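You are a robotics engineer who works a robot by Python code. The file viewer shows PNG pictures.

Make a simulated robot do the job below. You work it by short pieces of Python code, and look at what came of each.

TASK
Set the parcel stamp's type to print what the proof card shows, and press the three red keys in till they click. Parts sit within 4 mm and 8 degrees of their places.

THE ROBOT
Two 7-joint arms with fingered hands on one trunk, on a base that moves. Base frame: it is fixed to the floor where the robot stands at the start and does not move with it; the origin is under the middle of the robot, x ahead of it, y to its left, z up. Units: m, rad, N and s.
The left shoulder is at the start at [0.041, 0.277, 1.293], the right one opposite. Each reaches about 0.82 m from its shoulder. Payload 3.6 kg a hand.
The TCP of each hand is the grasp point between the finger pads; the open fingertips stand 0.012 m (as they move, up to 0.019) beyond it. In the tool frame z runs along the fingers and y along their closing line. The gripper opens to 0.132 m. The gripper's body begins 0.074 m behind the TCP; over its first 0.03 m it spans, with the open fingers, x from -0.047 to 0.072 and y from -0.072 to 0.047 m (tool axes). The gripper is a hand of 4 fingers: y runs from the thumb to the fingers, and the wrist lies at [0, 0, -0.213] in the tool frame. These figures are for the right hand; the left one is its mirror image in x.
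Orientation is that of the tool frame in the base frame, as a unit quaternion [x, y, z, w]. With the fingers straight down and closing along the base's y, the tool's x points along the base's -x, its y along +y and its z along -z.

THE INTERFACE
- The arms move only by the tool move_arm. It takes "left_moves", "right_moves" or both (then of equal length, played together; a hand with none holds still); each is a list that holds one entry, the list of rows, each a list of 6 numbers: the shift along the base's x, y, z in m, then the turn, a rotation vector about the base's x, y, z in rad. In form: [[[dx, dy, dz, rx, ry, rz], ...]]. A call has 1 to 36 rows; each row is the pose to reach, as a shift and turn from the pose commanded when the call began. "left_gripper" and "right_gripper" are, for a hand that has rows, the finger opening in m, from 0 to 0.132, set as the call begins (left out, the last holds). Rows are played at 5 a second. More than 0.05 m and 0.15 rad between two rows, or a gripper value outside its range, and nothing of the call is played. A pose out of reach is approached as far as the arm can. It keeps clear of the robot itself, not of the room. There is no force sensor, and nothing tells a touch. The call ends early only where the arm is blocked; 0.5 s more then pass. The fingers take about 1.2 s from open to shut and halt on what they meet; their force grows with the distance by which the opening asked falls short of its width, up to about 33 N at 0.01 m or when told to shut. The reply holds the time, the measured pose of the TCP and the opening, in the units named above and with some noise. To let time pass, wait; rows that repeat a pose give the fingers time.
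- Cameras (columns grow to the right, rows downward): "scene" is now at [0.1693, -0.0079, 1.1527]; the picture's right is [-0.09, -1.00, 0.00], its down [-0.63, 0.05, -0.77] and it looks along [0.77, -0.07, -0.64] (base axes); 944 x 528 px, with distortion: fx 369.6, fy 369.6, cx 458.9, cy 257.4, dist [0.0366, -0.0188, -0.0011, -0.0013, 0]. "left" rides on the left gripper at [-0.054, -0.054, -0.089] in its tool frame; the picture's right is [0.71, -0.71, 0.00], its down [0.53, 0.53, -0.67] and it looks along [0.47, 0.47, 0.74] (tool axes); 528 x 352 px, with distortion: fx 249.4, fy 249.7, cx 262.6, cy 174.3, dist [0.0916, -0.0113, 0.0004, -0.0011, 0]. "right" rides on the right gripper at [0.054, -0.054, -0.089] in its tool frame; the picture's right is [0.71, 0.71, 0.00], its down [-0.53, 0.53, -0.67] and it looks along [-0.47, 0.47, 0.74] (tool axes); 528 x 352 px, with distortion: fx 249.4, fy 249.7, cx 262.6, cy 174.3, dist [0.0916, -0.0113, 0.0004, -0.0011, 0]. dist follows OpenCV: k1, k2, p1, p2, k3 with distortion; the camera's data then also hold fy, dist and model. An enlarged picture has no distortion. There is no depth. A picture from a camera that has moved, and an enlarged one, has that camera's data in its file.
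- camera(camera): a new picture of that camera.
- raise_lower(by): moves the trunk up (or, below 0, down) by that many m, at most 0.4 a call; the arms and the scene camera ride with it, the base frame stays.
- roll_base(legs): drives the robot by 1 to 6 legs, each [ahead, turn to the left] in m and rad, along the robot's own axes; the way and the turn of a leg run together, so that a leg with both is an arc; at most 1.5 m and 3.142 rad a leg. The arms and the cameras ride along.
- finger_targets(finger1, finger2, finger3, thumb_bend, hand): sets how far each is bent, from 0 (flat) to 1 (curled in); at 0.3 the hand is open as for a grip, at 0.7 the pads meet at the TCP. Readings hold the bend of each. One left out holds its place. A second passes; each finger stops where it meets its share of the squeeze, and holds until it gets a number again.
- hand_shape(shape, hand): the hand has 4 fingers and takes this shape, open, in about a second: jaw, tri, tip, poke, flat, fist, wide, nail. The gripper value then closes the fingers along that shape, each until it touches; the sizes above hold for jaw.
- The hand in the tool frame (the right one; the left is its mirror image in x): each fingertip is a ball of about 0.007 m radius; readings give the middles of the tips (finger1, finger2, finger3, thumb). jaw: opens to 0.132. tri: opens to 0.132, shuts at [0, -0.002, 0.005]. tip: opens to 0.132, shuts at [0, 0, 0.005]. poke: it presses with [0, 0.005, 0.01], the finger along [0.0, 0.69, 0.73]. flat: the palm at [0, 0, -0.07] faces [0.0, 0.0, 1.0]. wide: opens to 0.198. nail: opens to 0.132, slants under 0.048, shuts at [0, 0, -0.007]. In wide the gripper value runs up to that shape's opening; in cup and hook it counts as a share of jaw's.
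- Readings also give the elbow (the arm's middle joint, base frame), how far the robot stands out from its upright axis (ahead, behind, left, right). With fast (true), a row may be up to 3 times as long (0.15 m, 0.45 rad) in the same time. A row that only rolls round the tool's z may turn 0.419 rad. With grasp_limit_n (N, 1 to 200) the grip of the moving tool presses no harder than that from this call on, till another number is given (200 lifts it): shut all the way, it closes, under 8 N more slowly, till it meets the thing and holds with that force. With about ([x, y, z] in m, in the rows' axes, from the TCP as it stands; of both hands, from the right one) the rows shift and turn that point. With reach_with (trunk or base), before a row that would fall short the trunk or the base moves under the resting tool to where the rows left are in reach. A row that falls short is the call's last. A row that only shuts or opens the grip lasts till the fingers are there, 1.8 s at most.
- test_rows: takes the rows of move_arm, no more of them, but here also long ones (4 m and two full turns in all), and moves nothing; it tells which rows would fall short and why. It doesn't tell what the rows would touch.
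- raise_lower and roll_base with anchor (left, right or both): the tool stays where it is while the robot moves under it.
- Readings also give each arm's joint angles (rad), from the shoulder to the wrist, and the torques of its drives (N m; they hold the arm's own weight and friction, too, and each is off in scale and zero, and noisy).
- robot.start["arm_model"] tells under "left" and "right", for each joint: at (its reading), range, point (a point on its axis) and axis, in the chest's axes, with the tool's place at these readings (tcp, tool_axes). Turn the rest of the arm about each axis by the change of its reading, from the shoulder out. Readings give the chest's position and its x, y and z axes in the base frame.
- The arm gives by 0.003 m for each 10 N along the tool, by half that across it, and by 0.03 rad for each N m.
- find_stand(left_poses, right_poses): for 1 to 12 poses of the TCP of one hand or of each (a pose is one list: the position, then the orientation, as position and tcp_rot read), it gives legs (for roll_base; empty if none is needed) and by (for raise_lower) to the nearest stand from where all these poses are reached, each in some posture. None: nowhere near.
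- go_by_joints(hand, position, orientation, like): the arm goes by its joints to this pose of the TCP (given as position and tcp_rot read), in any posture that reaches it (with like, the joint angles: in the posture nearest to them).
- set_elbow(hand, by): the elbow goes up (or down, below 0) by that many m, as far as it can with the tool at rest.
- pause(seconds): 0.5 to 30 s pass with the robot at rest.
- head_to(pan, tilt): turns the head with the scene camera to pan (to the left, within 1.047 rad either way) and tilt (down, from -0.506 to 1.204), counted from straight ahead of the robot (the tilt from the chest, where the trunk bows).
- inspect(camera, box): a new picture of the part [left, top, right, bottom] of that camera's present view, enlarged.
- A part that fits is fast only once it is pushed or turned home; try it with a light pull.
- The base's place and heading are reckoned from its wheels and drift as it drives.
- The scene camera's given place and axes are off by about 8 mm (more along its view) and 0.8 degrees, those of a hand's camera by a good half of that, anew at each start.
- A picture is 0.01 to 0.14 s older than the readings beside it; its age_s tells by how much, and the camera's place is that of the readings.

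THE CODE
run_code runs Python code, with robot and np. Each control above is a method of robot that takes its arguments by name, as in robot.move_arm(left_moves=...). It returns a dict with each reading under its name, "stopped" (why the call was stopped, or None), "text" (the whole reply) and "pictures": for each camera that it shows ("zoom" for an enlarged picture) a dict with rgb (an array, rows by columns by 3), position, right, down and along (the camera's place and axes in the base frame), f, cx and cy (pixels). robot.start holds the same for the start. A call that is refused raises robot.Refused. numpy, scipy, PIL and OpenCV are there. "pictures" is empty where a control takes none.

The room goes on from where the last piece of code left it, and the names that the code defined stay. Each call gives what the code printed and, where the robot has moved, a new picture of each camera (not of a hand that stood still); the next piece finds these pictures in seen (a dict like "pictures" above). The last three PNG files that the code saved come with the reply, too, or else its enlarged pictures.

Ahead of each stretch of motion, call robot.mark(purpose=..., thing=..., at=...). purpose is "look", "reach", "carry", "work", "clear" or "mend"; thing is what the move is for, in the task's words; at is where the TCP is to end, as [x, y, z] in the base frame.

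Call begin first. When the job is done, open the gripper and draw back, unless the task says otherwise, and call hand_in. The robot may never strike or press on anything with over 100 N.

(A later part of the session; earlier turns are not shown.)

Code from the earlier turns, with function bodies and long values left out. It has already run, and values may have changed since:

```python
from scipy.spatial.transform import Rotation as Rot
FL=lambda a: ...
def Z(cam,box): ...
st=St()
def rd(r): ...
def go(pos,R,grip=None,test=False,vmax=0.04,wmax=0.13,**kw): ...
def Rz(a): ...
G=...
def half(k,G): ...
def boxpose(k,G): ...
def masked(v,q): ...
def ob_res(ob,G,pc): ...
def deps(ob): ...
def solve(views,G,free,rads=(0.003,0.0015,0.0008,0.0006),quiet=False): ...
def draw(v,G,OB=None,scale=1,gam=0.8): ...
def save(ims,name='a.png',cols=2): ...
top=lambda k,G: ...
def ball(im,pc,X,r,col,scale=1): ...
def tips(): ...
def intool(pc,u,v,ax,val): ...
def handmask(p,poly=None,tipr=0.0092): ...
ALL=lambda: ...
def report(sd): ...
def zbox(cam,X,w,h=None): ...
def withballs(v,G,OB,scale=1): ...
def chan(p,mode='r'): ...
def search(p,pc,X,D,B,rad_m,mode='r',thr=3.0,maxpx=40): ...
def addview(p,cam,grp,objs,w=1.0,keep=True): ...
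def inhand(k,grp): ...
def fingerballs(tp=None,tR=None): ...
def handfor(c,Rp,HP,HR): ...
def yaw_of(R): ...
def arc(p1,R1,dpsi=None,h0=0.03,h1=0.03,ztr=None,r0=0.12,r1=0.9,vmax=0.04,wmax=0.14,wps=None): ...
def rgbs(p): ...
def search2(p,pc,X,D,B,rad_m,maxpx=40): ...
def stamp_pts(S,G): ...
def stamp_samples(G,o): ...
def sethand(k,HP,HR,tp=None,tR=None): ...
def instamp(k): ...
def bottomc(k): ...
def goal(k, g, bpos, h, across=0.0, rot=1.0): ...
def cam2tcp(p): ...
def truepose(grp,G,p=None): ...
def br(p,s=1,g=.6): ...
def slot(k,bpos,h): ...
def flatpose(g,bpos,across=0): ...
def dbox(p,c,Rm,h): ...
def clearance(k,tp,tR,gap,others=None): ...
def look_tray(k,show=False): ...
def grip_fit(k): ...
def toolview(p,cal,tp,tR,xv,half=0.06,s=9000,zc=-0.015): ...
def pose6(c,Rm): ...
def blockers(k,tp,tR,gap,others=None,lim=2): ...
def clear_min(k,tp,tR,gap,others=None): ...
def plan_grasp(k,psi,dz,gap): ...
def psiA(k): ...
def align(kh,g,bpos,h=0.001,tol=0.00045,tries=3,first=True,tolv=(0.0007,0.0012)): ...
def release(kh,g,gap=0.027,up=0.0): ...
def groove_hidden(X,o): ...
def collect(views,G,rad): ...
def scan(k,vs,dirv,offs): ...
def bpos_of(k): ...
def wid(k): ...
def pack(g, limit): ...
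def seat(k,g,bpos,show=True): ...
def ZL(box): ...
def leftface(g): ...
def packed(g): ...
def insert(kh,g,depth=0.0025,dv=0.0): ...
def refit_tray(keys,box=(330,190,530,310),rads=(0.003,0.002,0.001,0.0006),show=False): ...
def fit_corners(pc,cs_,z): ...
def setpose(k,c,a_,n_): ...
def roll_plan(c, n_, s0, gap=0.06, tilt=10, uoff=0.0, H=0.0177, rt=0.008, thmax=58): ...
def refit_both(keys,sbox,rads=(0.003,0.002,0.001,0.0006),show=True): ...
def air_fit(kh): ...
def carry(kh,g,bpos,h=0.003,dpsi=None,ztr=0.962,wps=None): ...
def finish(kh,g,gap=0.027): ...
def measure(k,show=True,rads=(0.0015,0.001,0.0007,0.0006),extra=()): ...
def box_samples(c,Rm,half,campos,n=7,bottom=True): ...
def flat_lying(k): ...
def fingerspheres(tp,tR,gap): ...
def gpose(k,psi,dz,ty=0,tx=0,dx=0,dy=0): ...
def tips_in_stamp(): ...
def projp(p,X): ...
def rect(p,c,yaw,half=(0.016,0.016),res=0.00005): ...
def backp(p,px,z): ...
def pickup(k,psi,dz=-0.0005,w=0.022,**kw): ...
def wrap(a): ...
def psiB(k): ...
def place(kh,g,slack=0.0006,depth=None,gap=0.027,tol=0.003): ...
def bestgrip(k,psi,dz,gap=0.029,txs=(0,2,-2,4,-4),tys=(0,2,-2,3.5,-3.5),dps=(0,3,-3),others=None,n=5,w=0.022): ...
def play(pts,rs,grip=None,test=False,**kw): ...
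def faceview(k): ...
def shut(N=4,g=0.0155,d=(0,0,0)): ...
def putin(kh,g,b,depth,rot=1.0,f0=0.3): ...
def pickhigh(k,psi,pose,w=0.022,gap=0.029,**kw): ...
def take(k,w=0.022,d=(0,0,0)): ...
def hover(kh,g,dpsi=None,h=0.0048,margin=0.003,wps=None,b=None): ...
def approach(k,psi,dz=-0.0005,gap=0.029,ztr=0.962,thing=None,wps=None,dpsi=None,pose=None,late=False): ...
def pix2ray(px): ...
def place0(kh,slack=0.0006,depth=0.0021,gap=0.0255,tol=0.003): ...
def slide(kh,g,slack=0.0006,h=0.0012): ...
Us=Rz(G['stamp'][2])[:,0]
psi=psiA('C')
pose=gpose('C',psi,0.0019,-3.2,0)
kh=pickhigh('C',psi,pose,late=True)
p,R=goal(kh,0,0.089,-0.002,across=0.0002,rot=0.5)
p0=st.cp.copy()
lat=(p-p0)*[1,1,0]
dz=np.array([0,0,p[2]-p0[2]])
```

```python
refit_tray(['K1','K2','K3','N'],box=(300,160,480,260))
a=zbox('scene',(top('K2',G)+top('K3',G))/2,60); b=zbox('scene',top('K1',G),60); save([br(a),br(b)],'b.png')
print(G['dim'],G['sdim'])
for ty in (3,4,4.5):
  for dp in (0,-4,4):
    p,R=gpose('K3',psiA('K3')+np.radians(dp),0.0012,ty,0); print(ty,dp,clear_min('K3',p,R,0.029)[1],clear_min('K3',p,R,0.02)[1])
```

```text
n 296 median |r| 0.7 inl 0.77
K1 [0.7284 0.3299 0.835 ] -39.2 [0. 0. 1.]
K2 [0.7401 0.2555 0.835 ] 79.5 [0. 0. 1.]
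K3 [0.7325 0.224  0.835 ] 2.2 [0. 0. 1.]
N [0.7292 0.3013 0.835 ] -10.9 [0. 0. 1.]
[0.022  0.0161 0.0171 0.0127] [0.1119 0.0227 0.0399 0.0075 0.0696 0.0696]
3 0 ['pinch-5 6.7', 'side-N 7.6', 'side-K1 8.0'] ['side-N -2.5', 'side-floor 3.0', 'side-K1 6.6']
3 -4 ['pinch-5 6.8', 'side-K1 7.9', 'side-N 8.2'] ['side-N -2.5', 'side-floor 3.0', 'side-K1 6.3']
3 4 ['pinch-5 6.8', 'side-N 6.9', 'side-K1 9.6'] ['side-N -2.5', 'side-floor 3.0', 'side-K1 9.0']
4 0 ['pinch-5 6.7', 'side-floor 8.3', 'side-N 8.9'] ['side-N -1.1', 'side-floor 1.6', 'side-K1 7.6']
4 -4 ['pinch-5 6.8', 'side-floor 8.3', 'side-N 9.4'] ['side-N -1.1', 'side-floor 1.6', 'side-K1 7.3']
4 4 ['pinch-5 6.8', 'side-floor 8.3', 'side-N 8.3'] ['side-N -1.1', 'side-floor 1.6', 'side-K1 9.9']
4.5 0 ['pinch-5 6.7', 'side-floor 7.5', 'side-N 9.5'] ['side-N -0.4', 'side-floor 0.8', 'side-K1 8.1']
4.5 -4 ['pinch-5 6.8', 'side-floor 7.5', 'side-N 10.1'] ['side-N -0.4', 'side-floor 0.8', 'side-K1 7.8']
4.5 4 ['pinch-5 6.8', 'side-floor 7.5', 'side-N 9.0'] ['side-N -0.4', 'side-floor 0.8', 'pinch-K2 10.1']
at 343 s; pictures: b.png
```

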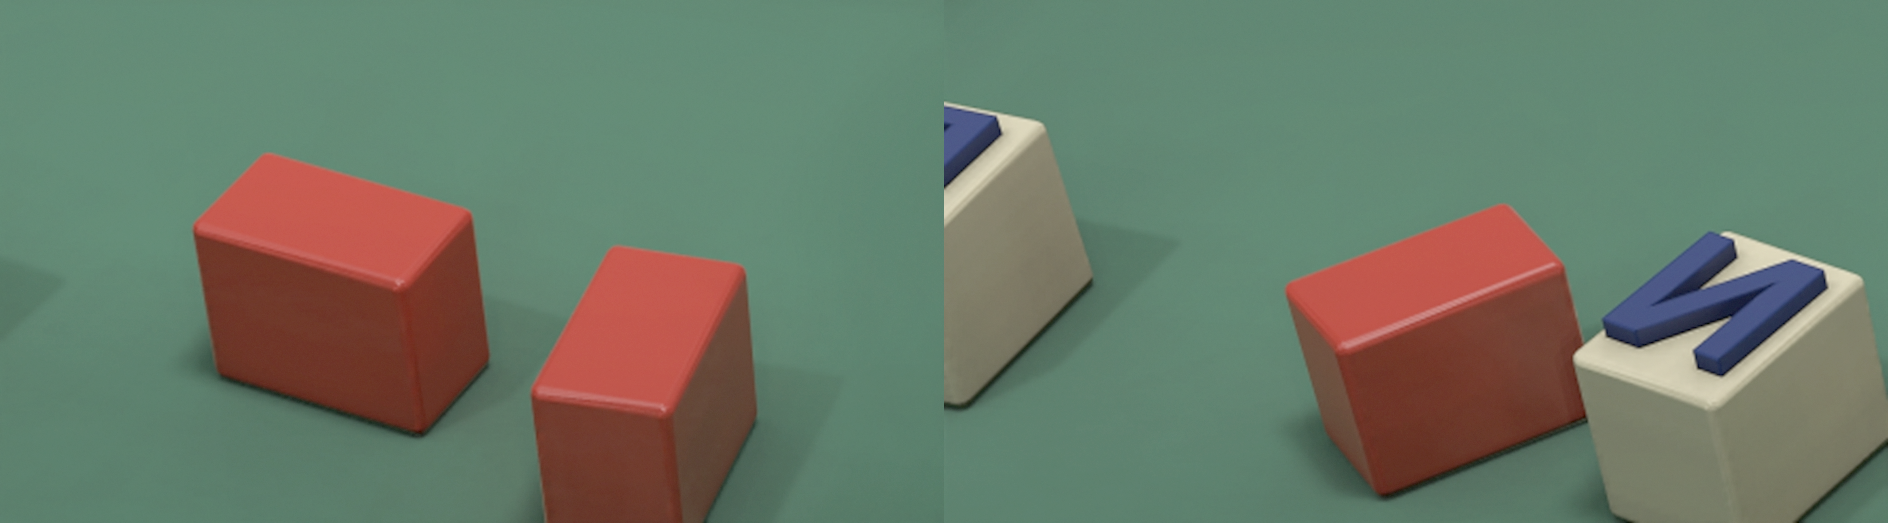

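```python
psi=psiA('K3'); pose=gpose('K3',psi,0.0012,4.2,0)
r=approach('K3',psi,pose=pose,late=True,thing='red key'); print(r['left_fingertips'])
a=ZL([170,60,370,193]); b=Z('scene',[310,130,490,250])
save([br(a,1.4),br(b,0.9)],'a.png')
```

```text
t 345.8 uvz [0.7316 0.2241 0.8641] err mm [-1.   0.4 -0.7] rot mrad [-2.  2. -2.] gap 0.0247 
n 299 median |r| 0.91 inl 0.84
true-reading mm [-0.   0.8 -0.5] piece top in tool [-2.4  1.  19.9]
t 347.0 uvz [0.7332 0.2233 0.8463] err mm [-0.1  0.5  0.6] rot mrad [-1. -0. -2.] gap 0.0282 
n 296 median |r| 0.91 inl 0.86
true-reading mm [ 0.5 -0.9 -0.9] piece top in tool [ 1.4 -1.1  1.9]
   off the plan (tool) mm [-1.2  1.1 -0.7]
[[-0.0947, -0.0002, -0.0077], [0.0, 0.0215, 0.0064], [0.0925, 0.0002, -0.0072], [0.0, -0.0209, 0.0062]]
at 347 s; pictures: scene, left, a.png
```

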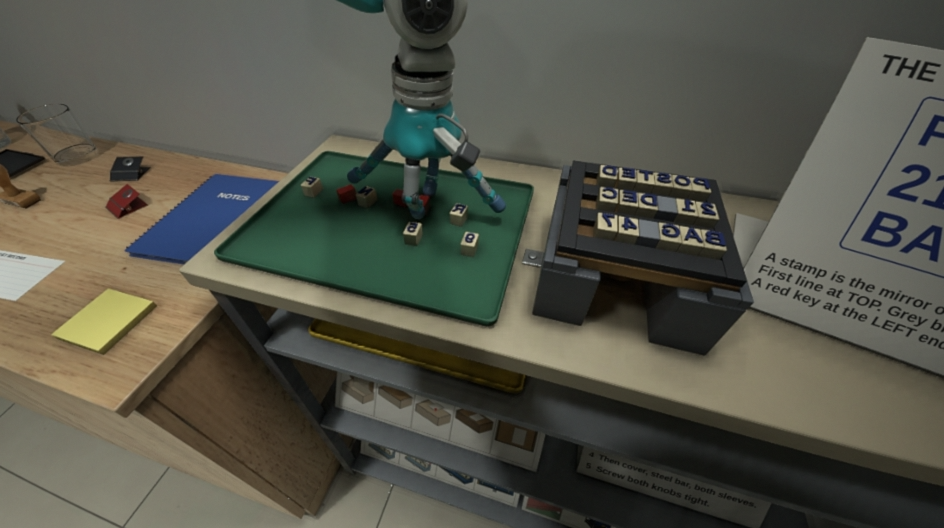

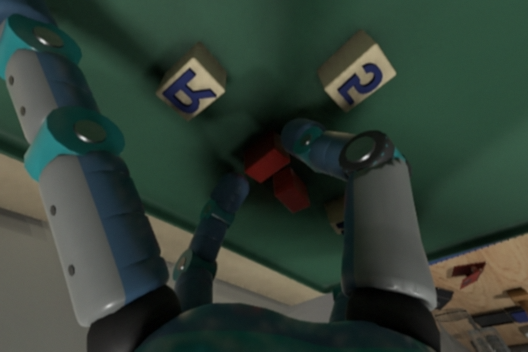

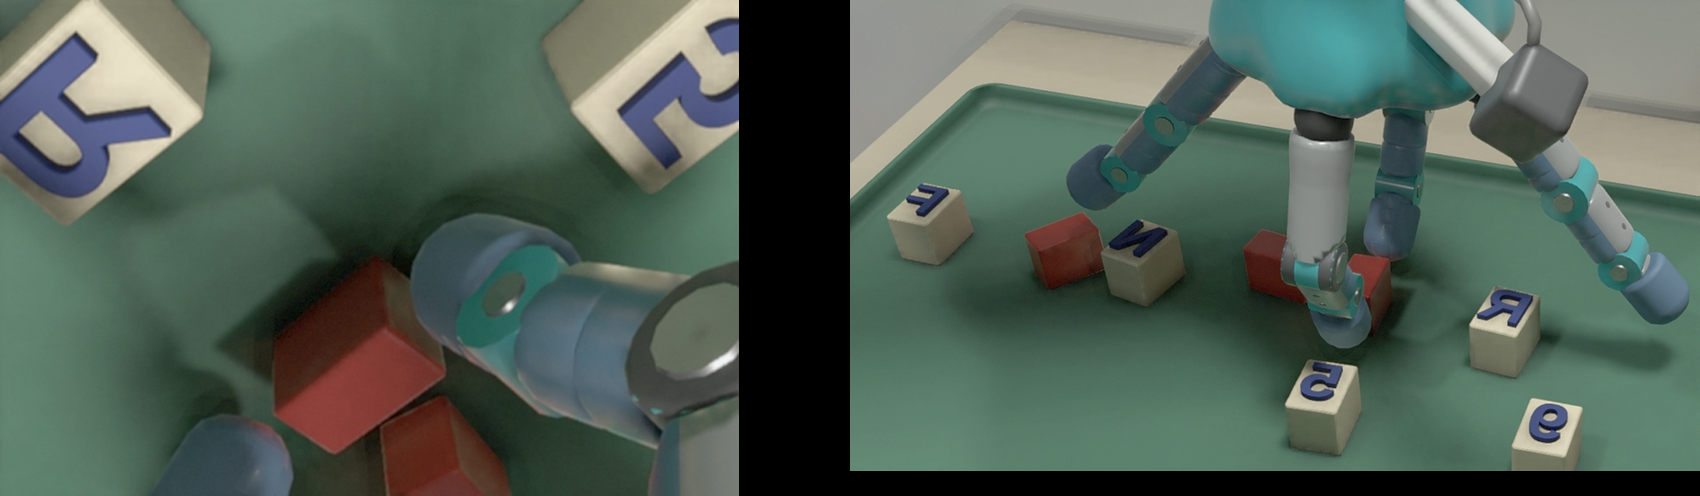

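```python
d=-st.gR.apply(st.goff*[0.6,0,0.5]); st.gw=0.022
r=shut(N=1.5,g=0.013,d=d); kh=grip_fit('K3')
b=Z('scene',[310,130,490,250]); save([draw(st.gv[0],G,st.gOB,1.4,0.6),br(b,0.9)],'a.png')
```

```text
shut t 349.1 gap 0.0197 [[-0.0901, -0.0003, -0.0037], [0.0004, 0.0163, 0.0047], [0.0911, 0.0005, -0.0051], [0.0006, -0.0158, 0.005]]
n 551 median |r| 0.6 inl 0.9
in hand mm [ 0.3 -0.3 10.1] turn about tool xyz deg [-2.5 -6.2  0.6]
at 349 s; pictures: scene, left, a.png
```

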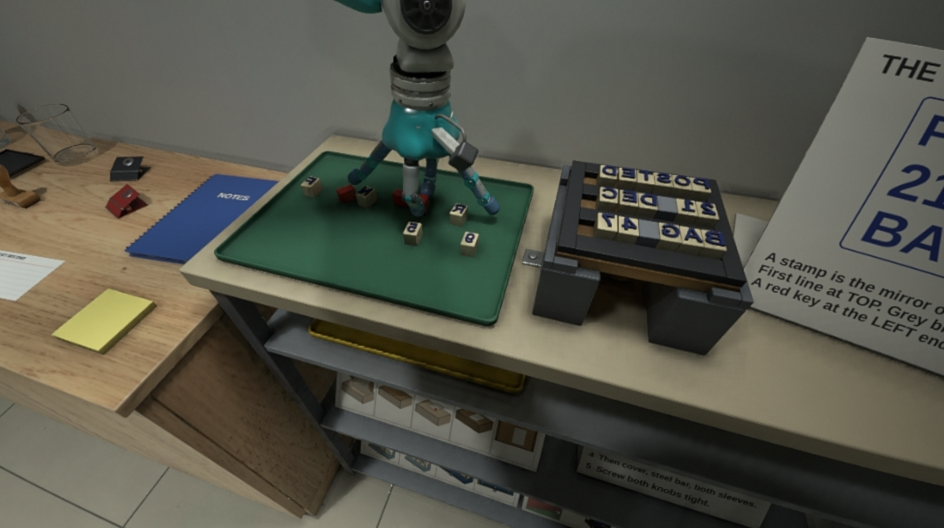

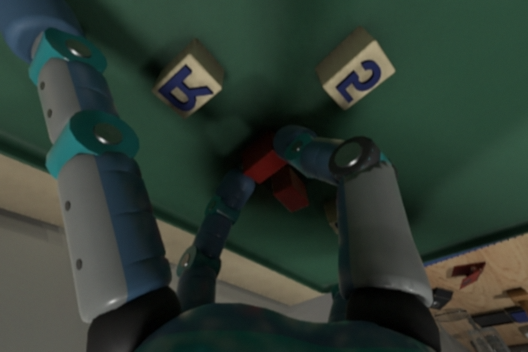

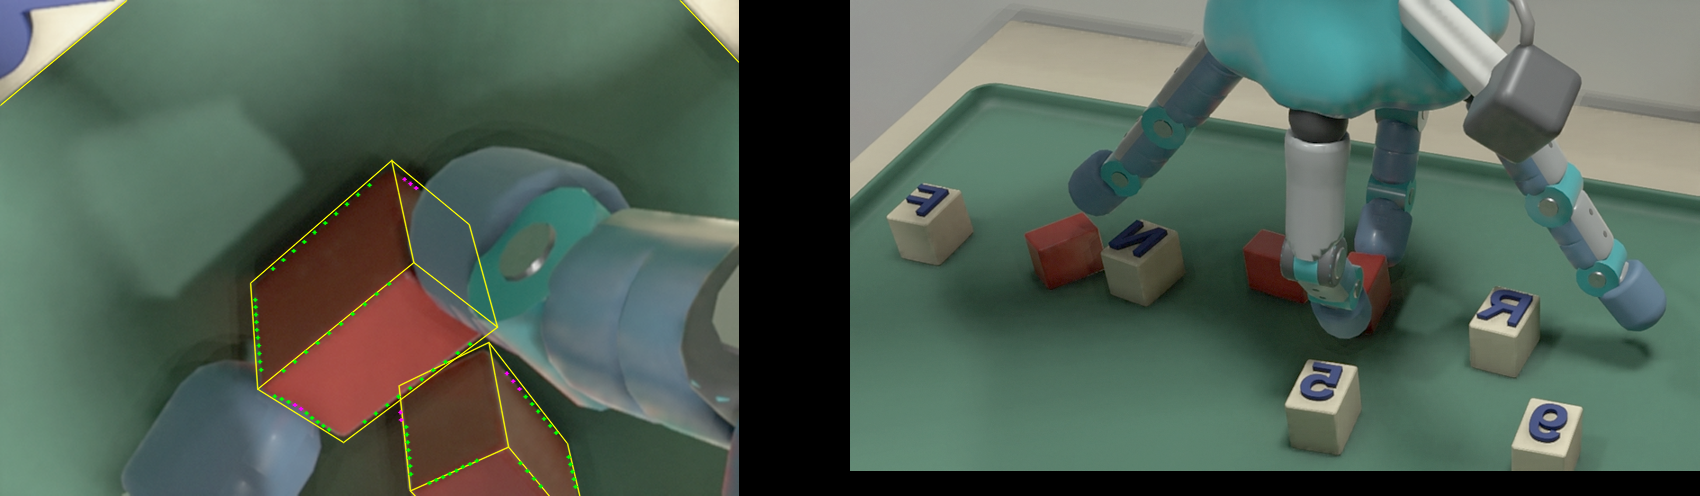

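```python
h0=st.HP.copy(); robot.mark(purpose='carry',thing=st.thing,at=FL(slot(0,0.104,0)[0]))
r=go(st.cp+[0,0,0.010],st.cR,vmax=0.004); n=air_fit(kh); print(r['left_fingertips'],np.round((st.HP-h0)*1e3,1))
```

```text
t 350.1 uvz [0.7344 0.2253 0.8554] err mm [1.1 1.7 0. ] rot mrad [-1. -0. -2.] gap 0.0197 
in hand mm [ 0.4 -0.2 10.2] turn about tool xyz deg [-2.5 -5.8  0.3]
   pts [53, 53, 38]
[[-0.0901, -0.0003, -0.0037], [0.0004, 0.0163, 0.0047], [0.0911, 0.0005, -0.0051], [0.0, -0.0159, 0.0067]] [0.1 0.1 0.1]
at 350 s; pictures: scene, left, a.png
```

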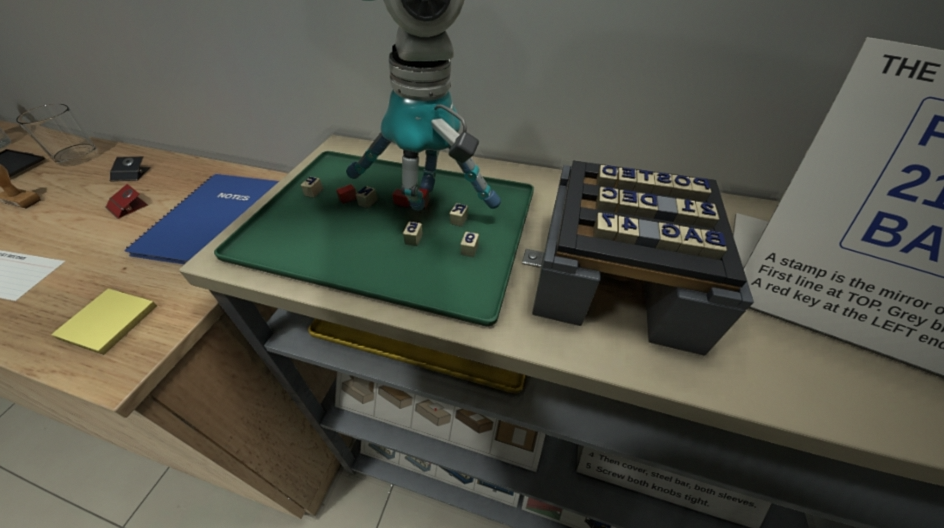

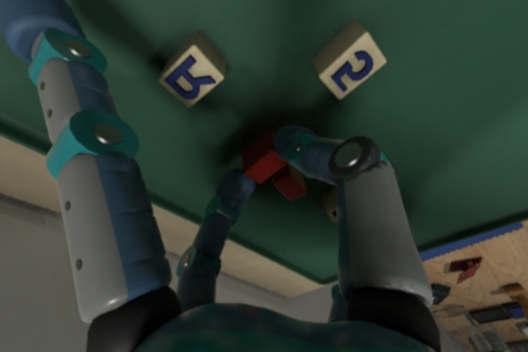

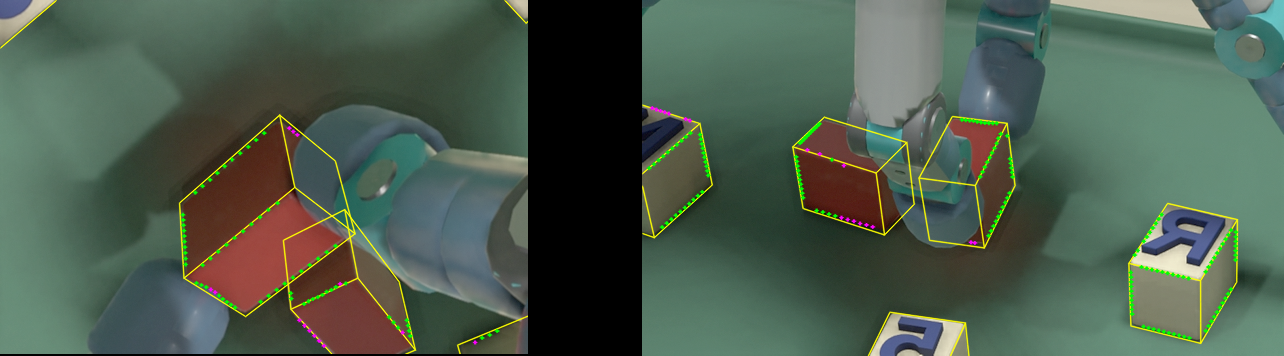

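```python
st.kw={}
def carry(kh,g,bpos,h=0.003,dpsi=None,ztr=0.962,wps=None):
    c,Rp=slot(g,bpos,h)
    if st.flip: Rp=Rp*Rot.from_euler('z',np.pi)
    p1,R1=handfor(c,Rp,st.HP,st.HR)
    robot.mark(purpose='carry',thing=st.thing,at=FL(p1-[0,0,h+0.002]))
    pts,rs=arc(p1,R1,dpsi=dpsi,ztr=ztr,wps=wps,vmax=0.028,wmax=0.12)
    if len(pts)>36: pts,rs=arc(p1,R1,dpsi=dpsi,ztr=ztr,wps=wps,vmax=0.035,wmax=0.145)
    t=play(pts,rs,test=True)['text']
    if not t.startswith('every row'): print(t); raise Exception('reach')
    cl=min(clear_min(kh[:-1],a,b,0.02)[0] for a,b in zip(pts,rs)); print('   least room on the way %.1f mm, end yaw %.0f'%(cl*1e3,np.degrees(yaw_of(R1))))
    if cl<0.002: raise Exception('tight way')
    kw=st.kw; st.kw={}; st.flip=False
    return play(pts,rs,**kw)
st.flip=True; st.kw={'grasp_limit_n':3}; st.g=0
hover(kh,0,dpsi=np.radians(178),margin=0.0035); tips_in_stamp()
```

```text
least room on the way 10.5 mm, end yaw 66
t 356.2 uvz [0.6861 0.0371 0.9368] err mm [-1.   0.2 -0.3] rot mrad [ 1.  0. -3.] gap 0.0196 
   gap 0.0196 [[-0.086, 0.0001, -0.0017], [0.0004, 0.0163, 0.0047], [0.0865, -0.0004, -0.0013], [0.0001, -0.0162, 0.0054]] q7 1.407
in hand mm [ 0.5  0.2 10.3] turn about tool xyz deg [-2.2 -5.9  1.4]
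K3h groove 0 bottom centre: across -0.50, from right end 106.12, over ribs 3.84 mm; tilt(u,v),yaw deg [ 0.2 -0.4 -1.3]
   pts [63, 0, 62, 0] inl 0.79 stamp pts [17, 5, 57, 37, 38]
   true-cmd [-0.2 -1.1 -0.8]
   f1 across -1.0 b 193.3 centre over ribs 15.7
   f2 across -16.9 b 106.7 centre over ribs 17.3
   f3 across -0.4 b 21.7 centre over ribs 32.5
   th across 15.6 b 107.0 centre over ribs 18.0
at 356 s; pictures: scene, left, a.png
```

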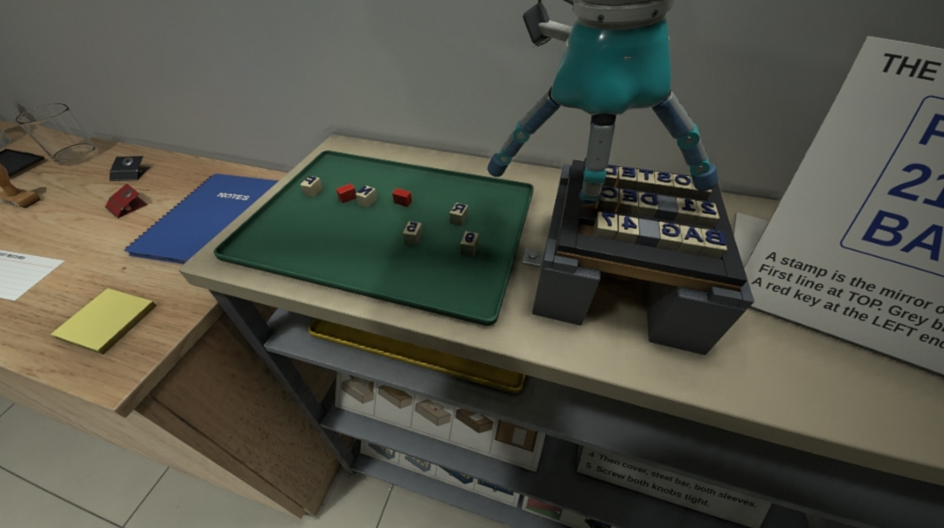

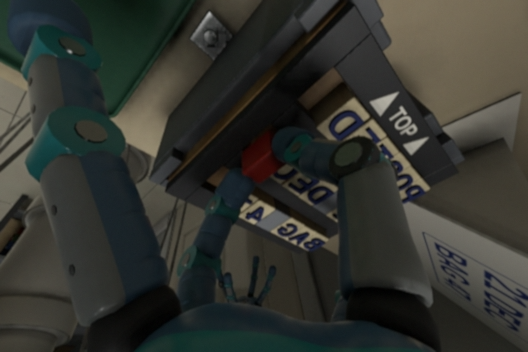

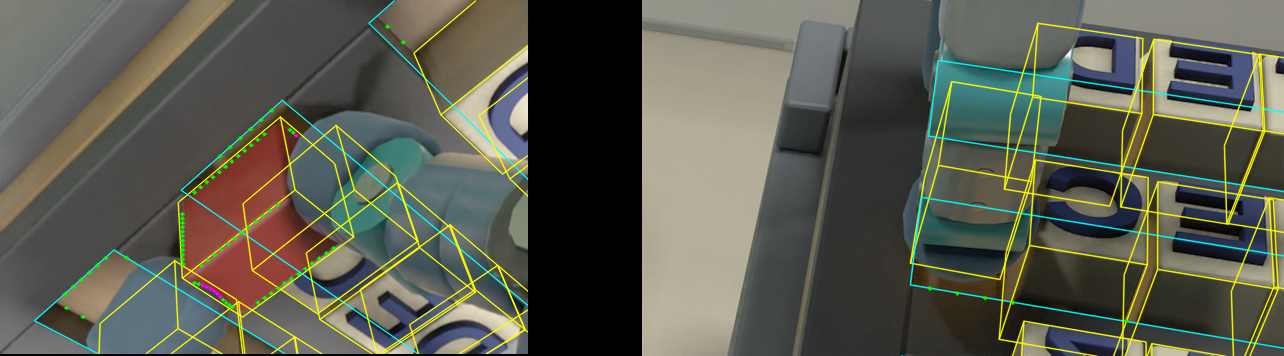

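```python
b=slide(kh,0,slack=0.0005,h=0.0016); print(b); tips_in_stamp()
a=ZL([205,105,325,185]); save([draw(st.vs[0],G,st.OB,1.5,0.5),br(a,1.5,0.5)],'a.png')
```

```text
t 356.8 uvz [0.6853 0.0328 0.9349] err mm [-2.3 -1.4  0. ] rot mrad [-0.  6. -2.] gap 0.0196 
in hand mm [ 0.6  0.3 10.5] turn about tool xyz deg [-2.2 -5.8  1.7]
K3h groove 0 bottom centre: across -0.53, from right end 103.71, over ribs 2.28 mm; tilt(u,v),yaw deg [ 0.   0.1 -0.9]
   pts [63, 0, 60, 0] inl 0.78 stamp pts [19, 8, 60, 37, 41]
0.10335347171071385
   f1 across -2.0 b 191.1 centre over ribs 14.1
   f2 across -16.8 b 104.2 centre over ribs 16.0
   f3 across 0.8 b 19.4 centre over ribs 31.4
   th across 15.7 b 105.0 centre over ribs 16.5
at 357 s; pictures: scene, left, a.png
```

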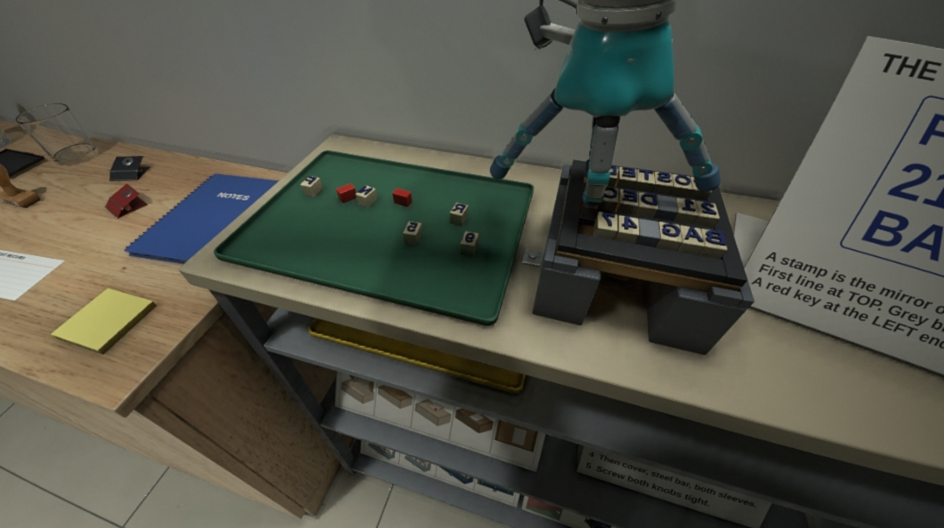

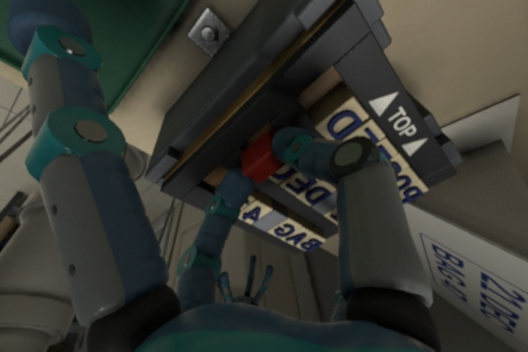

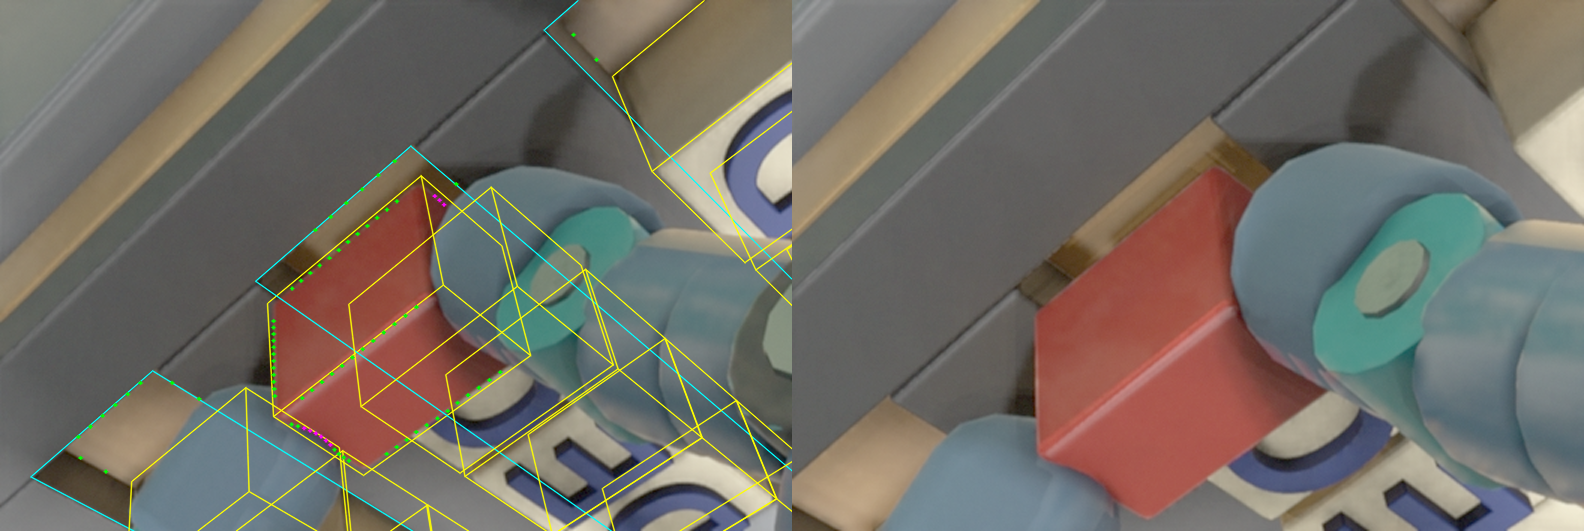

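```python
insert(kh,0,depth=0.003,dv=0.0005); tips_in_stamp()
a=ZL([205,105,325,185]); save([draw(st.vs[0],G,st.OB,1.5,0.5),br(a,1.5,0.5)],'a.png')
```

```text
t 357.9 uvz [0.687  0.0355 0.9302] err mm [-1.1  0.8  0.6] rot mrad [-1.  4. -2.] gap 0.0195 
in hand mm [ 0.7  0.3 10.3] turn about tool xyz deg [-1.8 -4.9  1.9]
K3h groove 0 bottom centre: across 0.81, from right end 104.75, over ribs -1.99 mm; tilt(u,v),yaw deg [-1.  -0.3 -0.9]
   pts [48, 0, 44, 0] inl 0.78 stamp pts [20, 0, 55, 32, 39]
   f1 across -0.8 b 192.4 centre over ribs 9.6
   f2 across -16.3 b 105.7 centre over ribs 10.6
   f3 across 2.3 b 20.8 centre over ribs 26.9
   th across 16.2 b 106.1 centre over ribs 11.9
at 358 s; pictures: scene, left, a.png
```

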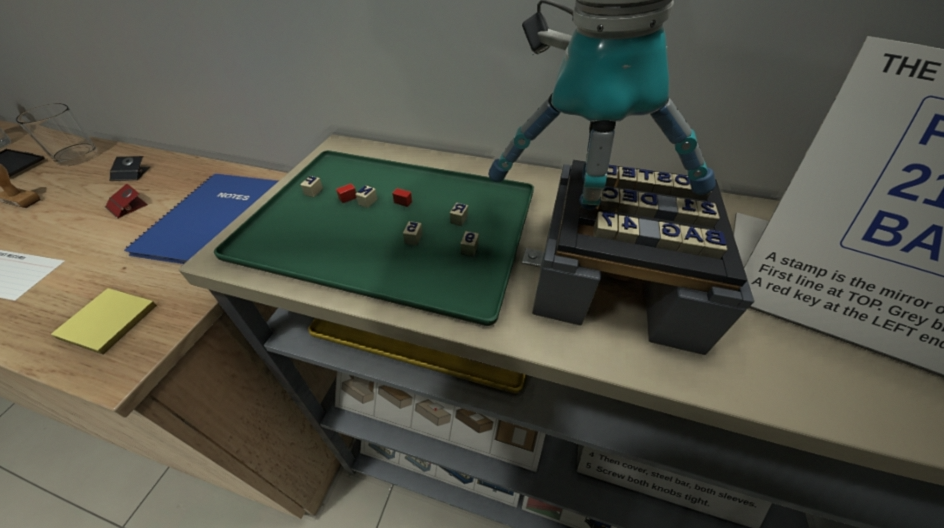

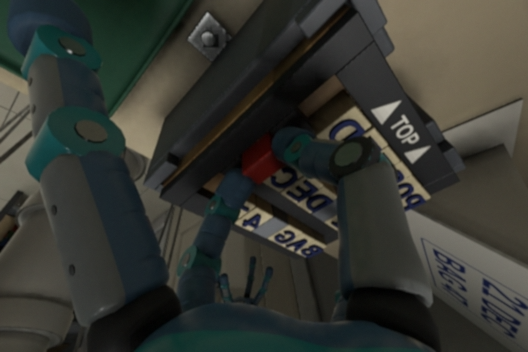

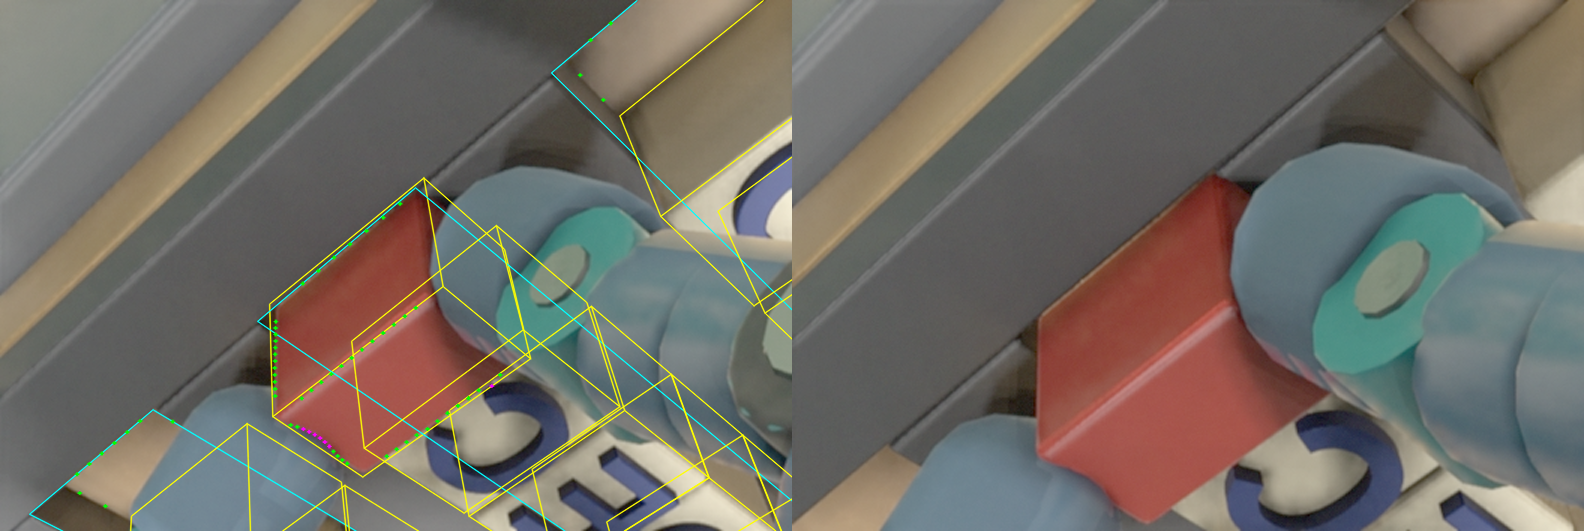

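```python
Vs=Rz(G['stamp'][2])[:,1]; lat=-Us*0.0006-Vs*0.0002
play([st.cp+lat,st.cp+lat+[0,0,-0.0016]],[st.cR]*2); st.last=measure(kh); tips_in_stamp()
a=ZL([205,105,325,185]); save([draw(st.vs[0],G,st.OB,1.5,0.5),br(a,1.5,0.5)],'a.png')
```

```text
t 358.5 uvz [0.6877 0.0343 0.9291] err mm [ 0.2 -0.2  1.1] rot mrad [-1.  4. -2.] gap 0.0195 
in hand mm [ 0.5  0.2 10.3] turn about tool xyz deg [-1.4 -4.3  2.8]
K3h groove 0 bottom centre: across 0.20, from right end 103.98, over ribs -3.57 mm; tilt(u,v),yaw deg [-1.5 -0.8 -1.8]
   pts [48, 0, 46, 0] inl 0.83 stamp pts [20, 0, 56, 32, 38]
   f1 across -1.5 b 191.5 centre over ribs 8.0
   f2 across -17.1 b 104.8 centre over ribs 9.0
   f3 across 1.5 b 19.9 centre over ribs 25.4
   th across 15.5 b 105.2 centre over ribs 10.3
at 359 s; pictures: scene, a.png
```

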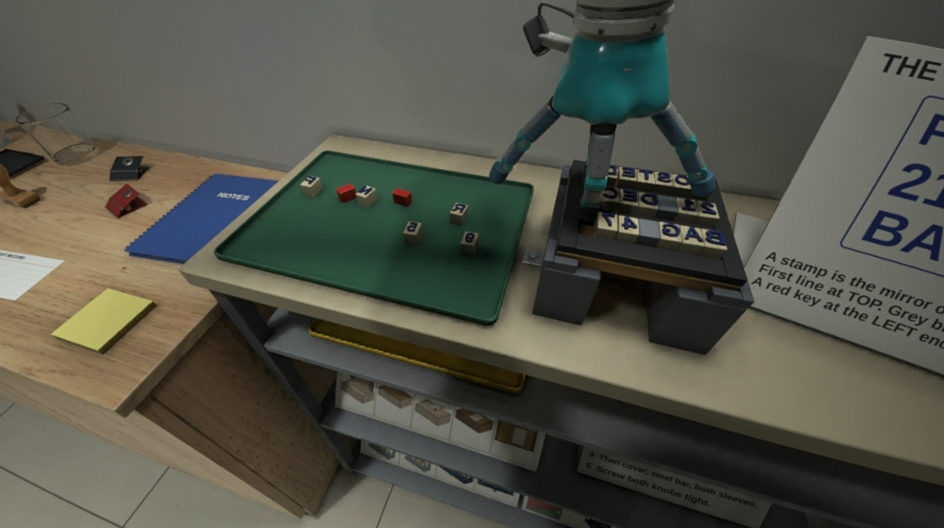

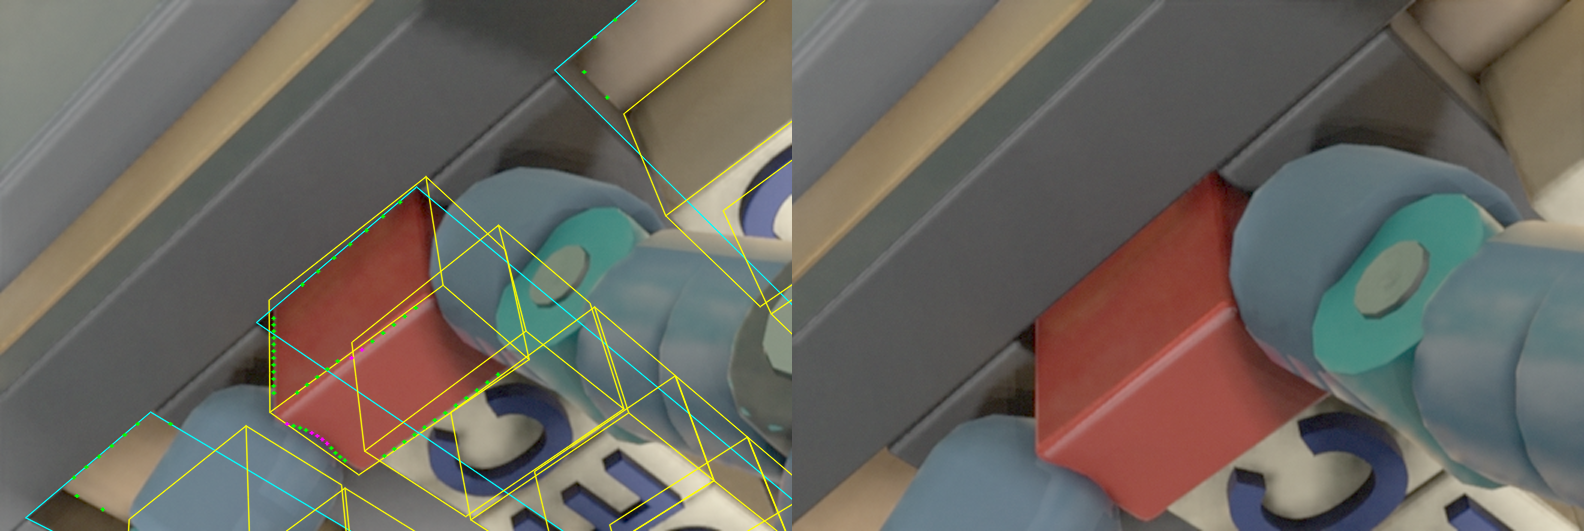

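```python
res=release(kh,0,gap=0.0255)
a=ZL([205,95,335,182]); b=zbox('scene',G['p_K3z'][:3],90); save([br(a,1.5,0.5),br(b,0.9,0.5)],'b.png')
```

```text
open t 359.8 0.0245 [[-0.0948, 0.0003, -0.0082], [-0.0001, 0.0202, 0.0047], [0.0945, -0.0001, -0.0078], [0.0, -0.0187, 0.0059]]
K3z groove 0 bottom centre: across -0.51, from right end 104.71, over ribs -7.20 mm; tilt(u,v),yaw deg [-0.3 -0.3  0.3]
   pts [50, 0, 0, 0]
at 360 s; pictures: scene, left, a.png, b.png
```

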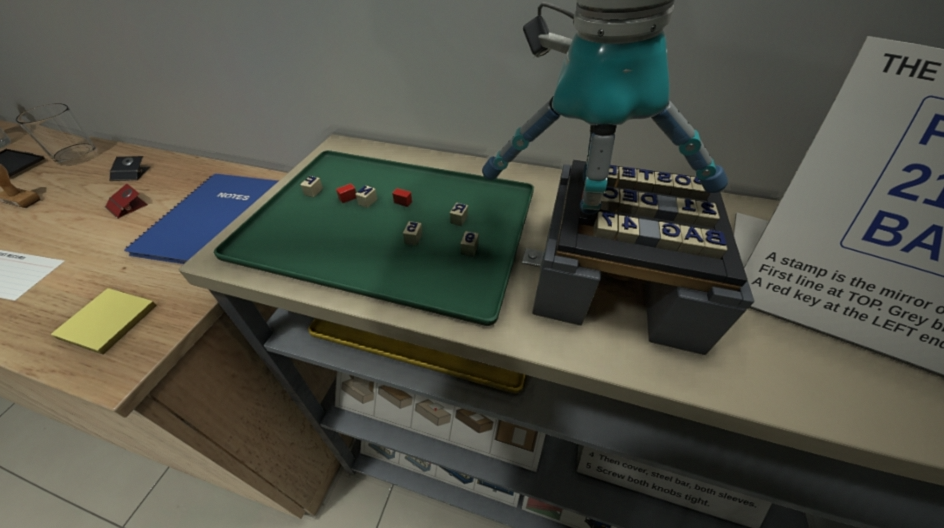

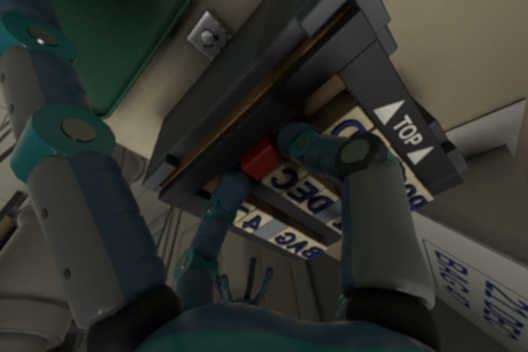

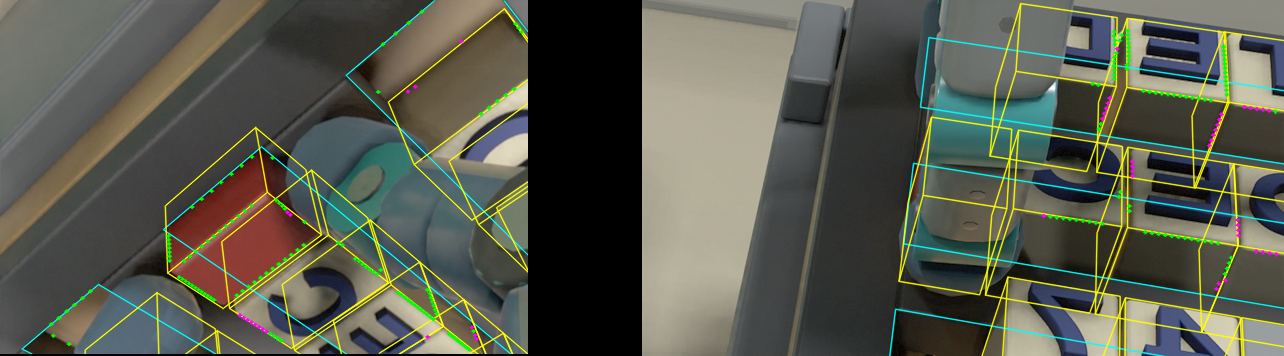

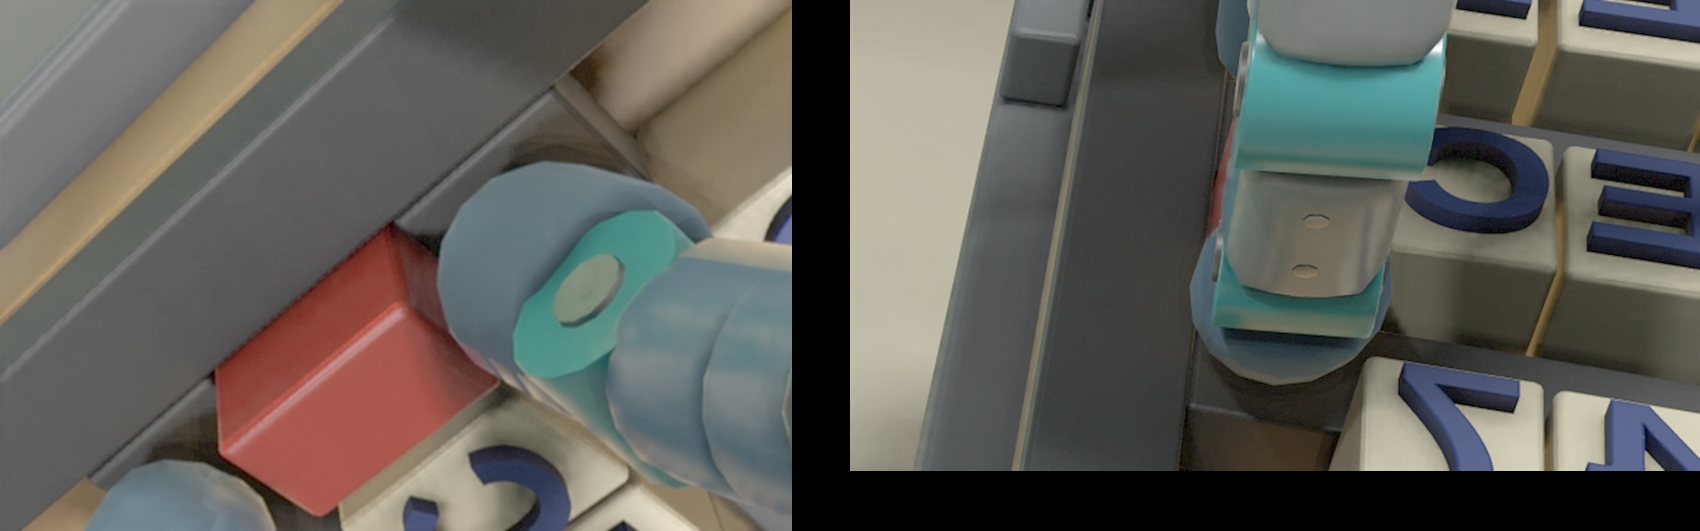

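```python
bestgrip('K1',psiB('K1'),0.001,txs=(0,),tys=(3.5,),dps=(0,3,-3,5,-5),n=5); print(np.degrees([psiA('K2'),psiB('K2')]))
bestgrip('K2',psiA('K2'),0.001,txs=(0,),tys=(3.5,-3.5),dps=(0,),n=5); None
```

```text
K1 27 tx,ty,dpsi (0, 3.5, 5) ['pinch-N 2.8', 'side-floor 8.9', 'pinch-F 23.0'] ['side-floor 2.1', 'pinch-N 3.1', 'pinch-F 24.1']
K1 27 tx,ty,dpsi (0, 3.5, 3) ['pinch-N 2.0', 'side-floor 8.9', 'pinch-F 22.1'] ['side-floor 2.1', 'pinch-N 2.3', 'pinch-F 23.3']
K1 27 tx,ty,dpsi (0, 3.5, 0) ['pinch-N 0.8', 'side-floor 8.9', 'pinch-F 20.6'] ['pinch-N 1.1', 'side-floor 2.1', 'pinch-F 22.1']
K1 27 tx,ty,dpsi (0, 3.5, -3) ['pinch-N -0.4', 'side-floor 8.9', 'pinch-F 19.2'] ['pinch-N -0.2', 'side-floor 2.1', 'pinch-F 21.0']
K1 27 tx,ty,dpsi (0, 3.5, -5) ['pinch-N -1.2', 'side-floor 8.9', 'pinch-F 18.3'] ['pinch-N -1.0', 'side-floor 2.1', 'pinch-F 20.3']
[-34.5113 145.4887]
K2 -35 tx,ty,dpsi (0, 3.5, 0) ['pinch-N 2.0', 'side-floor 8.9', 'side-wall 47.7'] ['side-floor 2.1', 'pinch-N 5.1', 'side-wall 59.0']
K2 -35 tx,ty,dpsi (0, -3.5, 0) ['pinch-N 1.5', 'side-floor 8.9', 'side-wall 49.5'] ['side-floor 2.1', 'pinch-N 4.7', 'side-wall 59.8']
at 360 s; pictures: none, as the robot has not moved
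```

```python
def take(k,w=0.022,d=(0,0,0),N=3):
    st.gw=w; r=shut(N=N,g=w-0.009,d=d); T=r['left_fingertips']
    if not w+0.006<T[1][1]-T[3][1]<w+0.0125: raise Exception('odd grip')
    kh=grip_fit(k); h0=st.HP.copy()
    robot.mark(purpose='carry',thing=st.thing,at=FL(slot(st.g,0.104,0)[0]))
    r=go(st.cp+[0,0,0.010],st.cR,vmax=0.004); n=air_fit(kh); T=r['left_fingertips']; print('   tips',T)
    if np.linalg.norm(st.HP-h0)>0.0015 or n[0]<20 or T[1][1]-T[3][1]<w+0.006: raise Exception('moved in the grip')
    if T[2][0]-T[0][0]>0.182: raise Exception('weak squeeze')
    return kh
st.g=1
psi=psiB('K1')+np.radians(4); pose=gpose('K1',psi,0.0012,3.3,0,dx=-0.001); print(clear_min('K1',*pose,0.029)[1],clear_min('K1',*pose,0.02)[1])
kh=pickhigh('K1',psi,pose,late=True,thing='red key')
st.flip=True; hover(kh,1,margin=0.003); tips_in_stamp()
```

```text
['pinch-N 3.4', 'side-floor 9.4', 'pinch-F 21.6'] ['side-floor 2.6', 'pinch-N 3.7', 'pinch-F 22.8']
t 363.0 uvz [0.7282 0.3308 0.8632] err mm [-0.9 -0.1 -1.6] rot mrad [ 0. -2.  0.] gap 0.0248 
n 150 median |r| 0.83 inl 0.85
true-reading mm [ 0.2 -1.6  2.8] piece top in tool [-2.   0.5 22.3]
t 364.1 uvz [0.7304 0.3317 0.8449] err mm [ 0.8 -0.6  1. ] rot mrad [-1. -3.  1.] gap 0.028 
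n 168 median |r| 0.67 inl 0.83
true-reading mm [-0.9 -0.5  0.6] piece top in tool [1.6 0.2 2. ]
   off the plan (tool) mm [-0.4 -0.2 -0.7]
shut t 366.2 gap 0.0158 [[-0.0859, -0.0003, -0.002], [-0.0001, 0.0163, 0.0061], [0.0866, 0.0, -0.0024], [0.0005, -0.0147, 0.0055]]
n 350 median |r| 0.53 inl 0.88
in hand mm [0.2 0.4 9.4] turn about tool xyz deg [-0.4 -4.1  2. ]
t 367.0 uvz [0.7283 0.3327 0.8541] err mm [-1.3  0.5  0.7] rot mrad [-1. -3.  1.] gap 0.0153 
in hand mm [0.2 0.4 9.6] turn about tool xyz deg [-0.6 -4.4  2. ]
   pts [51, 51, 34]
   tips [[-0.0859, -0.0003, -0.002], [-0.0001, 0.0163, 0.0061], [0.0866, 0.0, -0.0024], [0.0005, -0.0147, 0.0055]]
   least room on the way 10.5 mm, end yaw -113
t 372.2 uvz [0.7271 0.0339 0.937 ] err mm [-0.3 -0.8  0.4] rot mrad [-3.  4. -3.] gap 0.0153 
   gap 0.0153 [[-0.0859, -0.0003, -0.002], [-0.0001, 0.0163, 0.0061], [0.0866, 0.0, -0.0024], [0.0005, -0.0147, 0.0055]] q7 -1.901
in hand mm [0.1 0.5 9.9] turn about tool xyz deg [-0.2 -3.9  1.9]
K1h groove 1 bottom centre: across -0.02, from right end 107.71, over ribs 5.47 mm; tilt(u,v),yaw deg [0.3 0.5 0. ]
   pts [57, 21, 55, 16] inl 0.88 stamp pts [8, 2, 24, 42, 9]
   true-cmd [-0.1 -0.   1. ]
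   f1 across 42.1 b 21.0 centre over ribs 19.4
   f2 across 55.7 b 107.7 centre over ribs 17.6
   f3 across 36.7 b 192.9 centre over ribs 32.8
   th across 24.7 b 107.2 centre over ribs 18.6
at 372 s; pictures: scene, left, a.png
```

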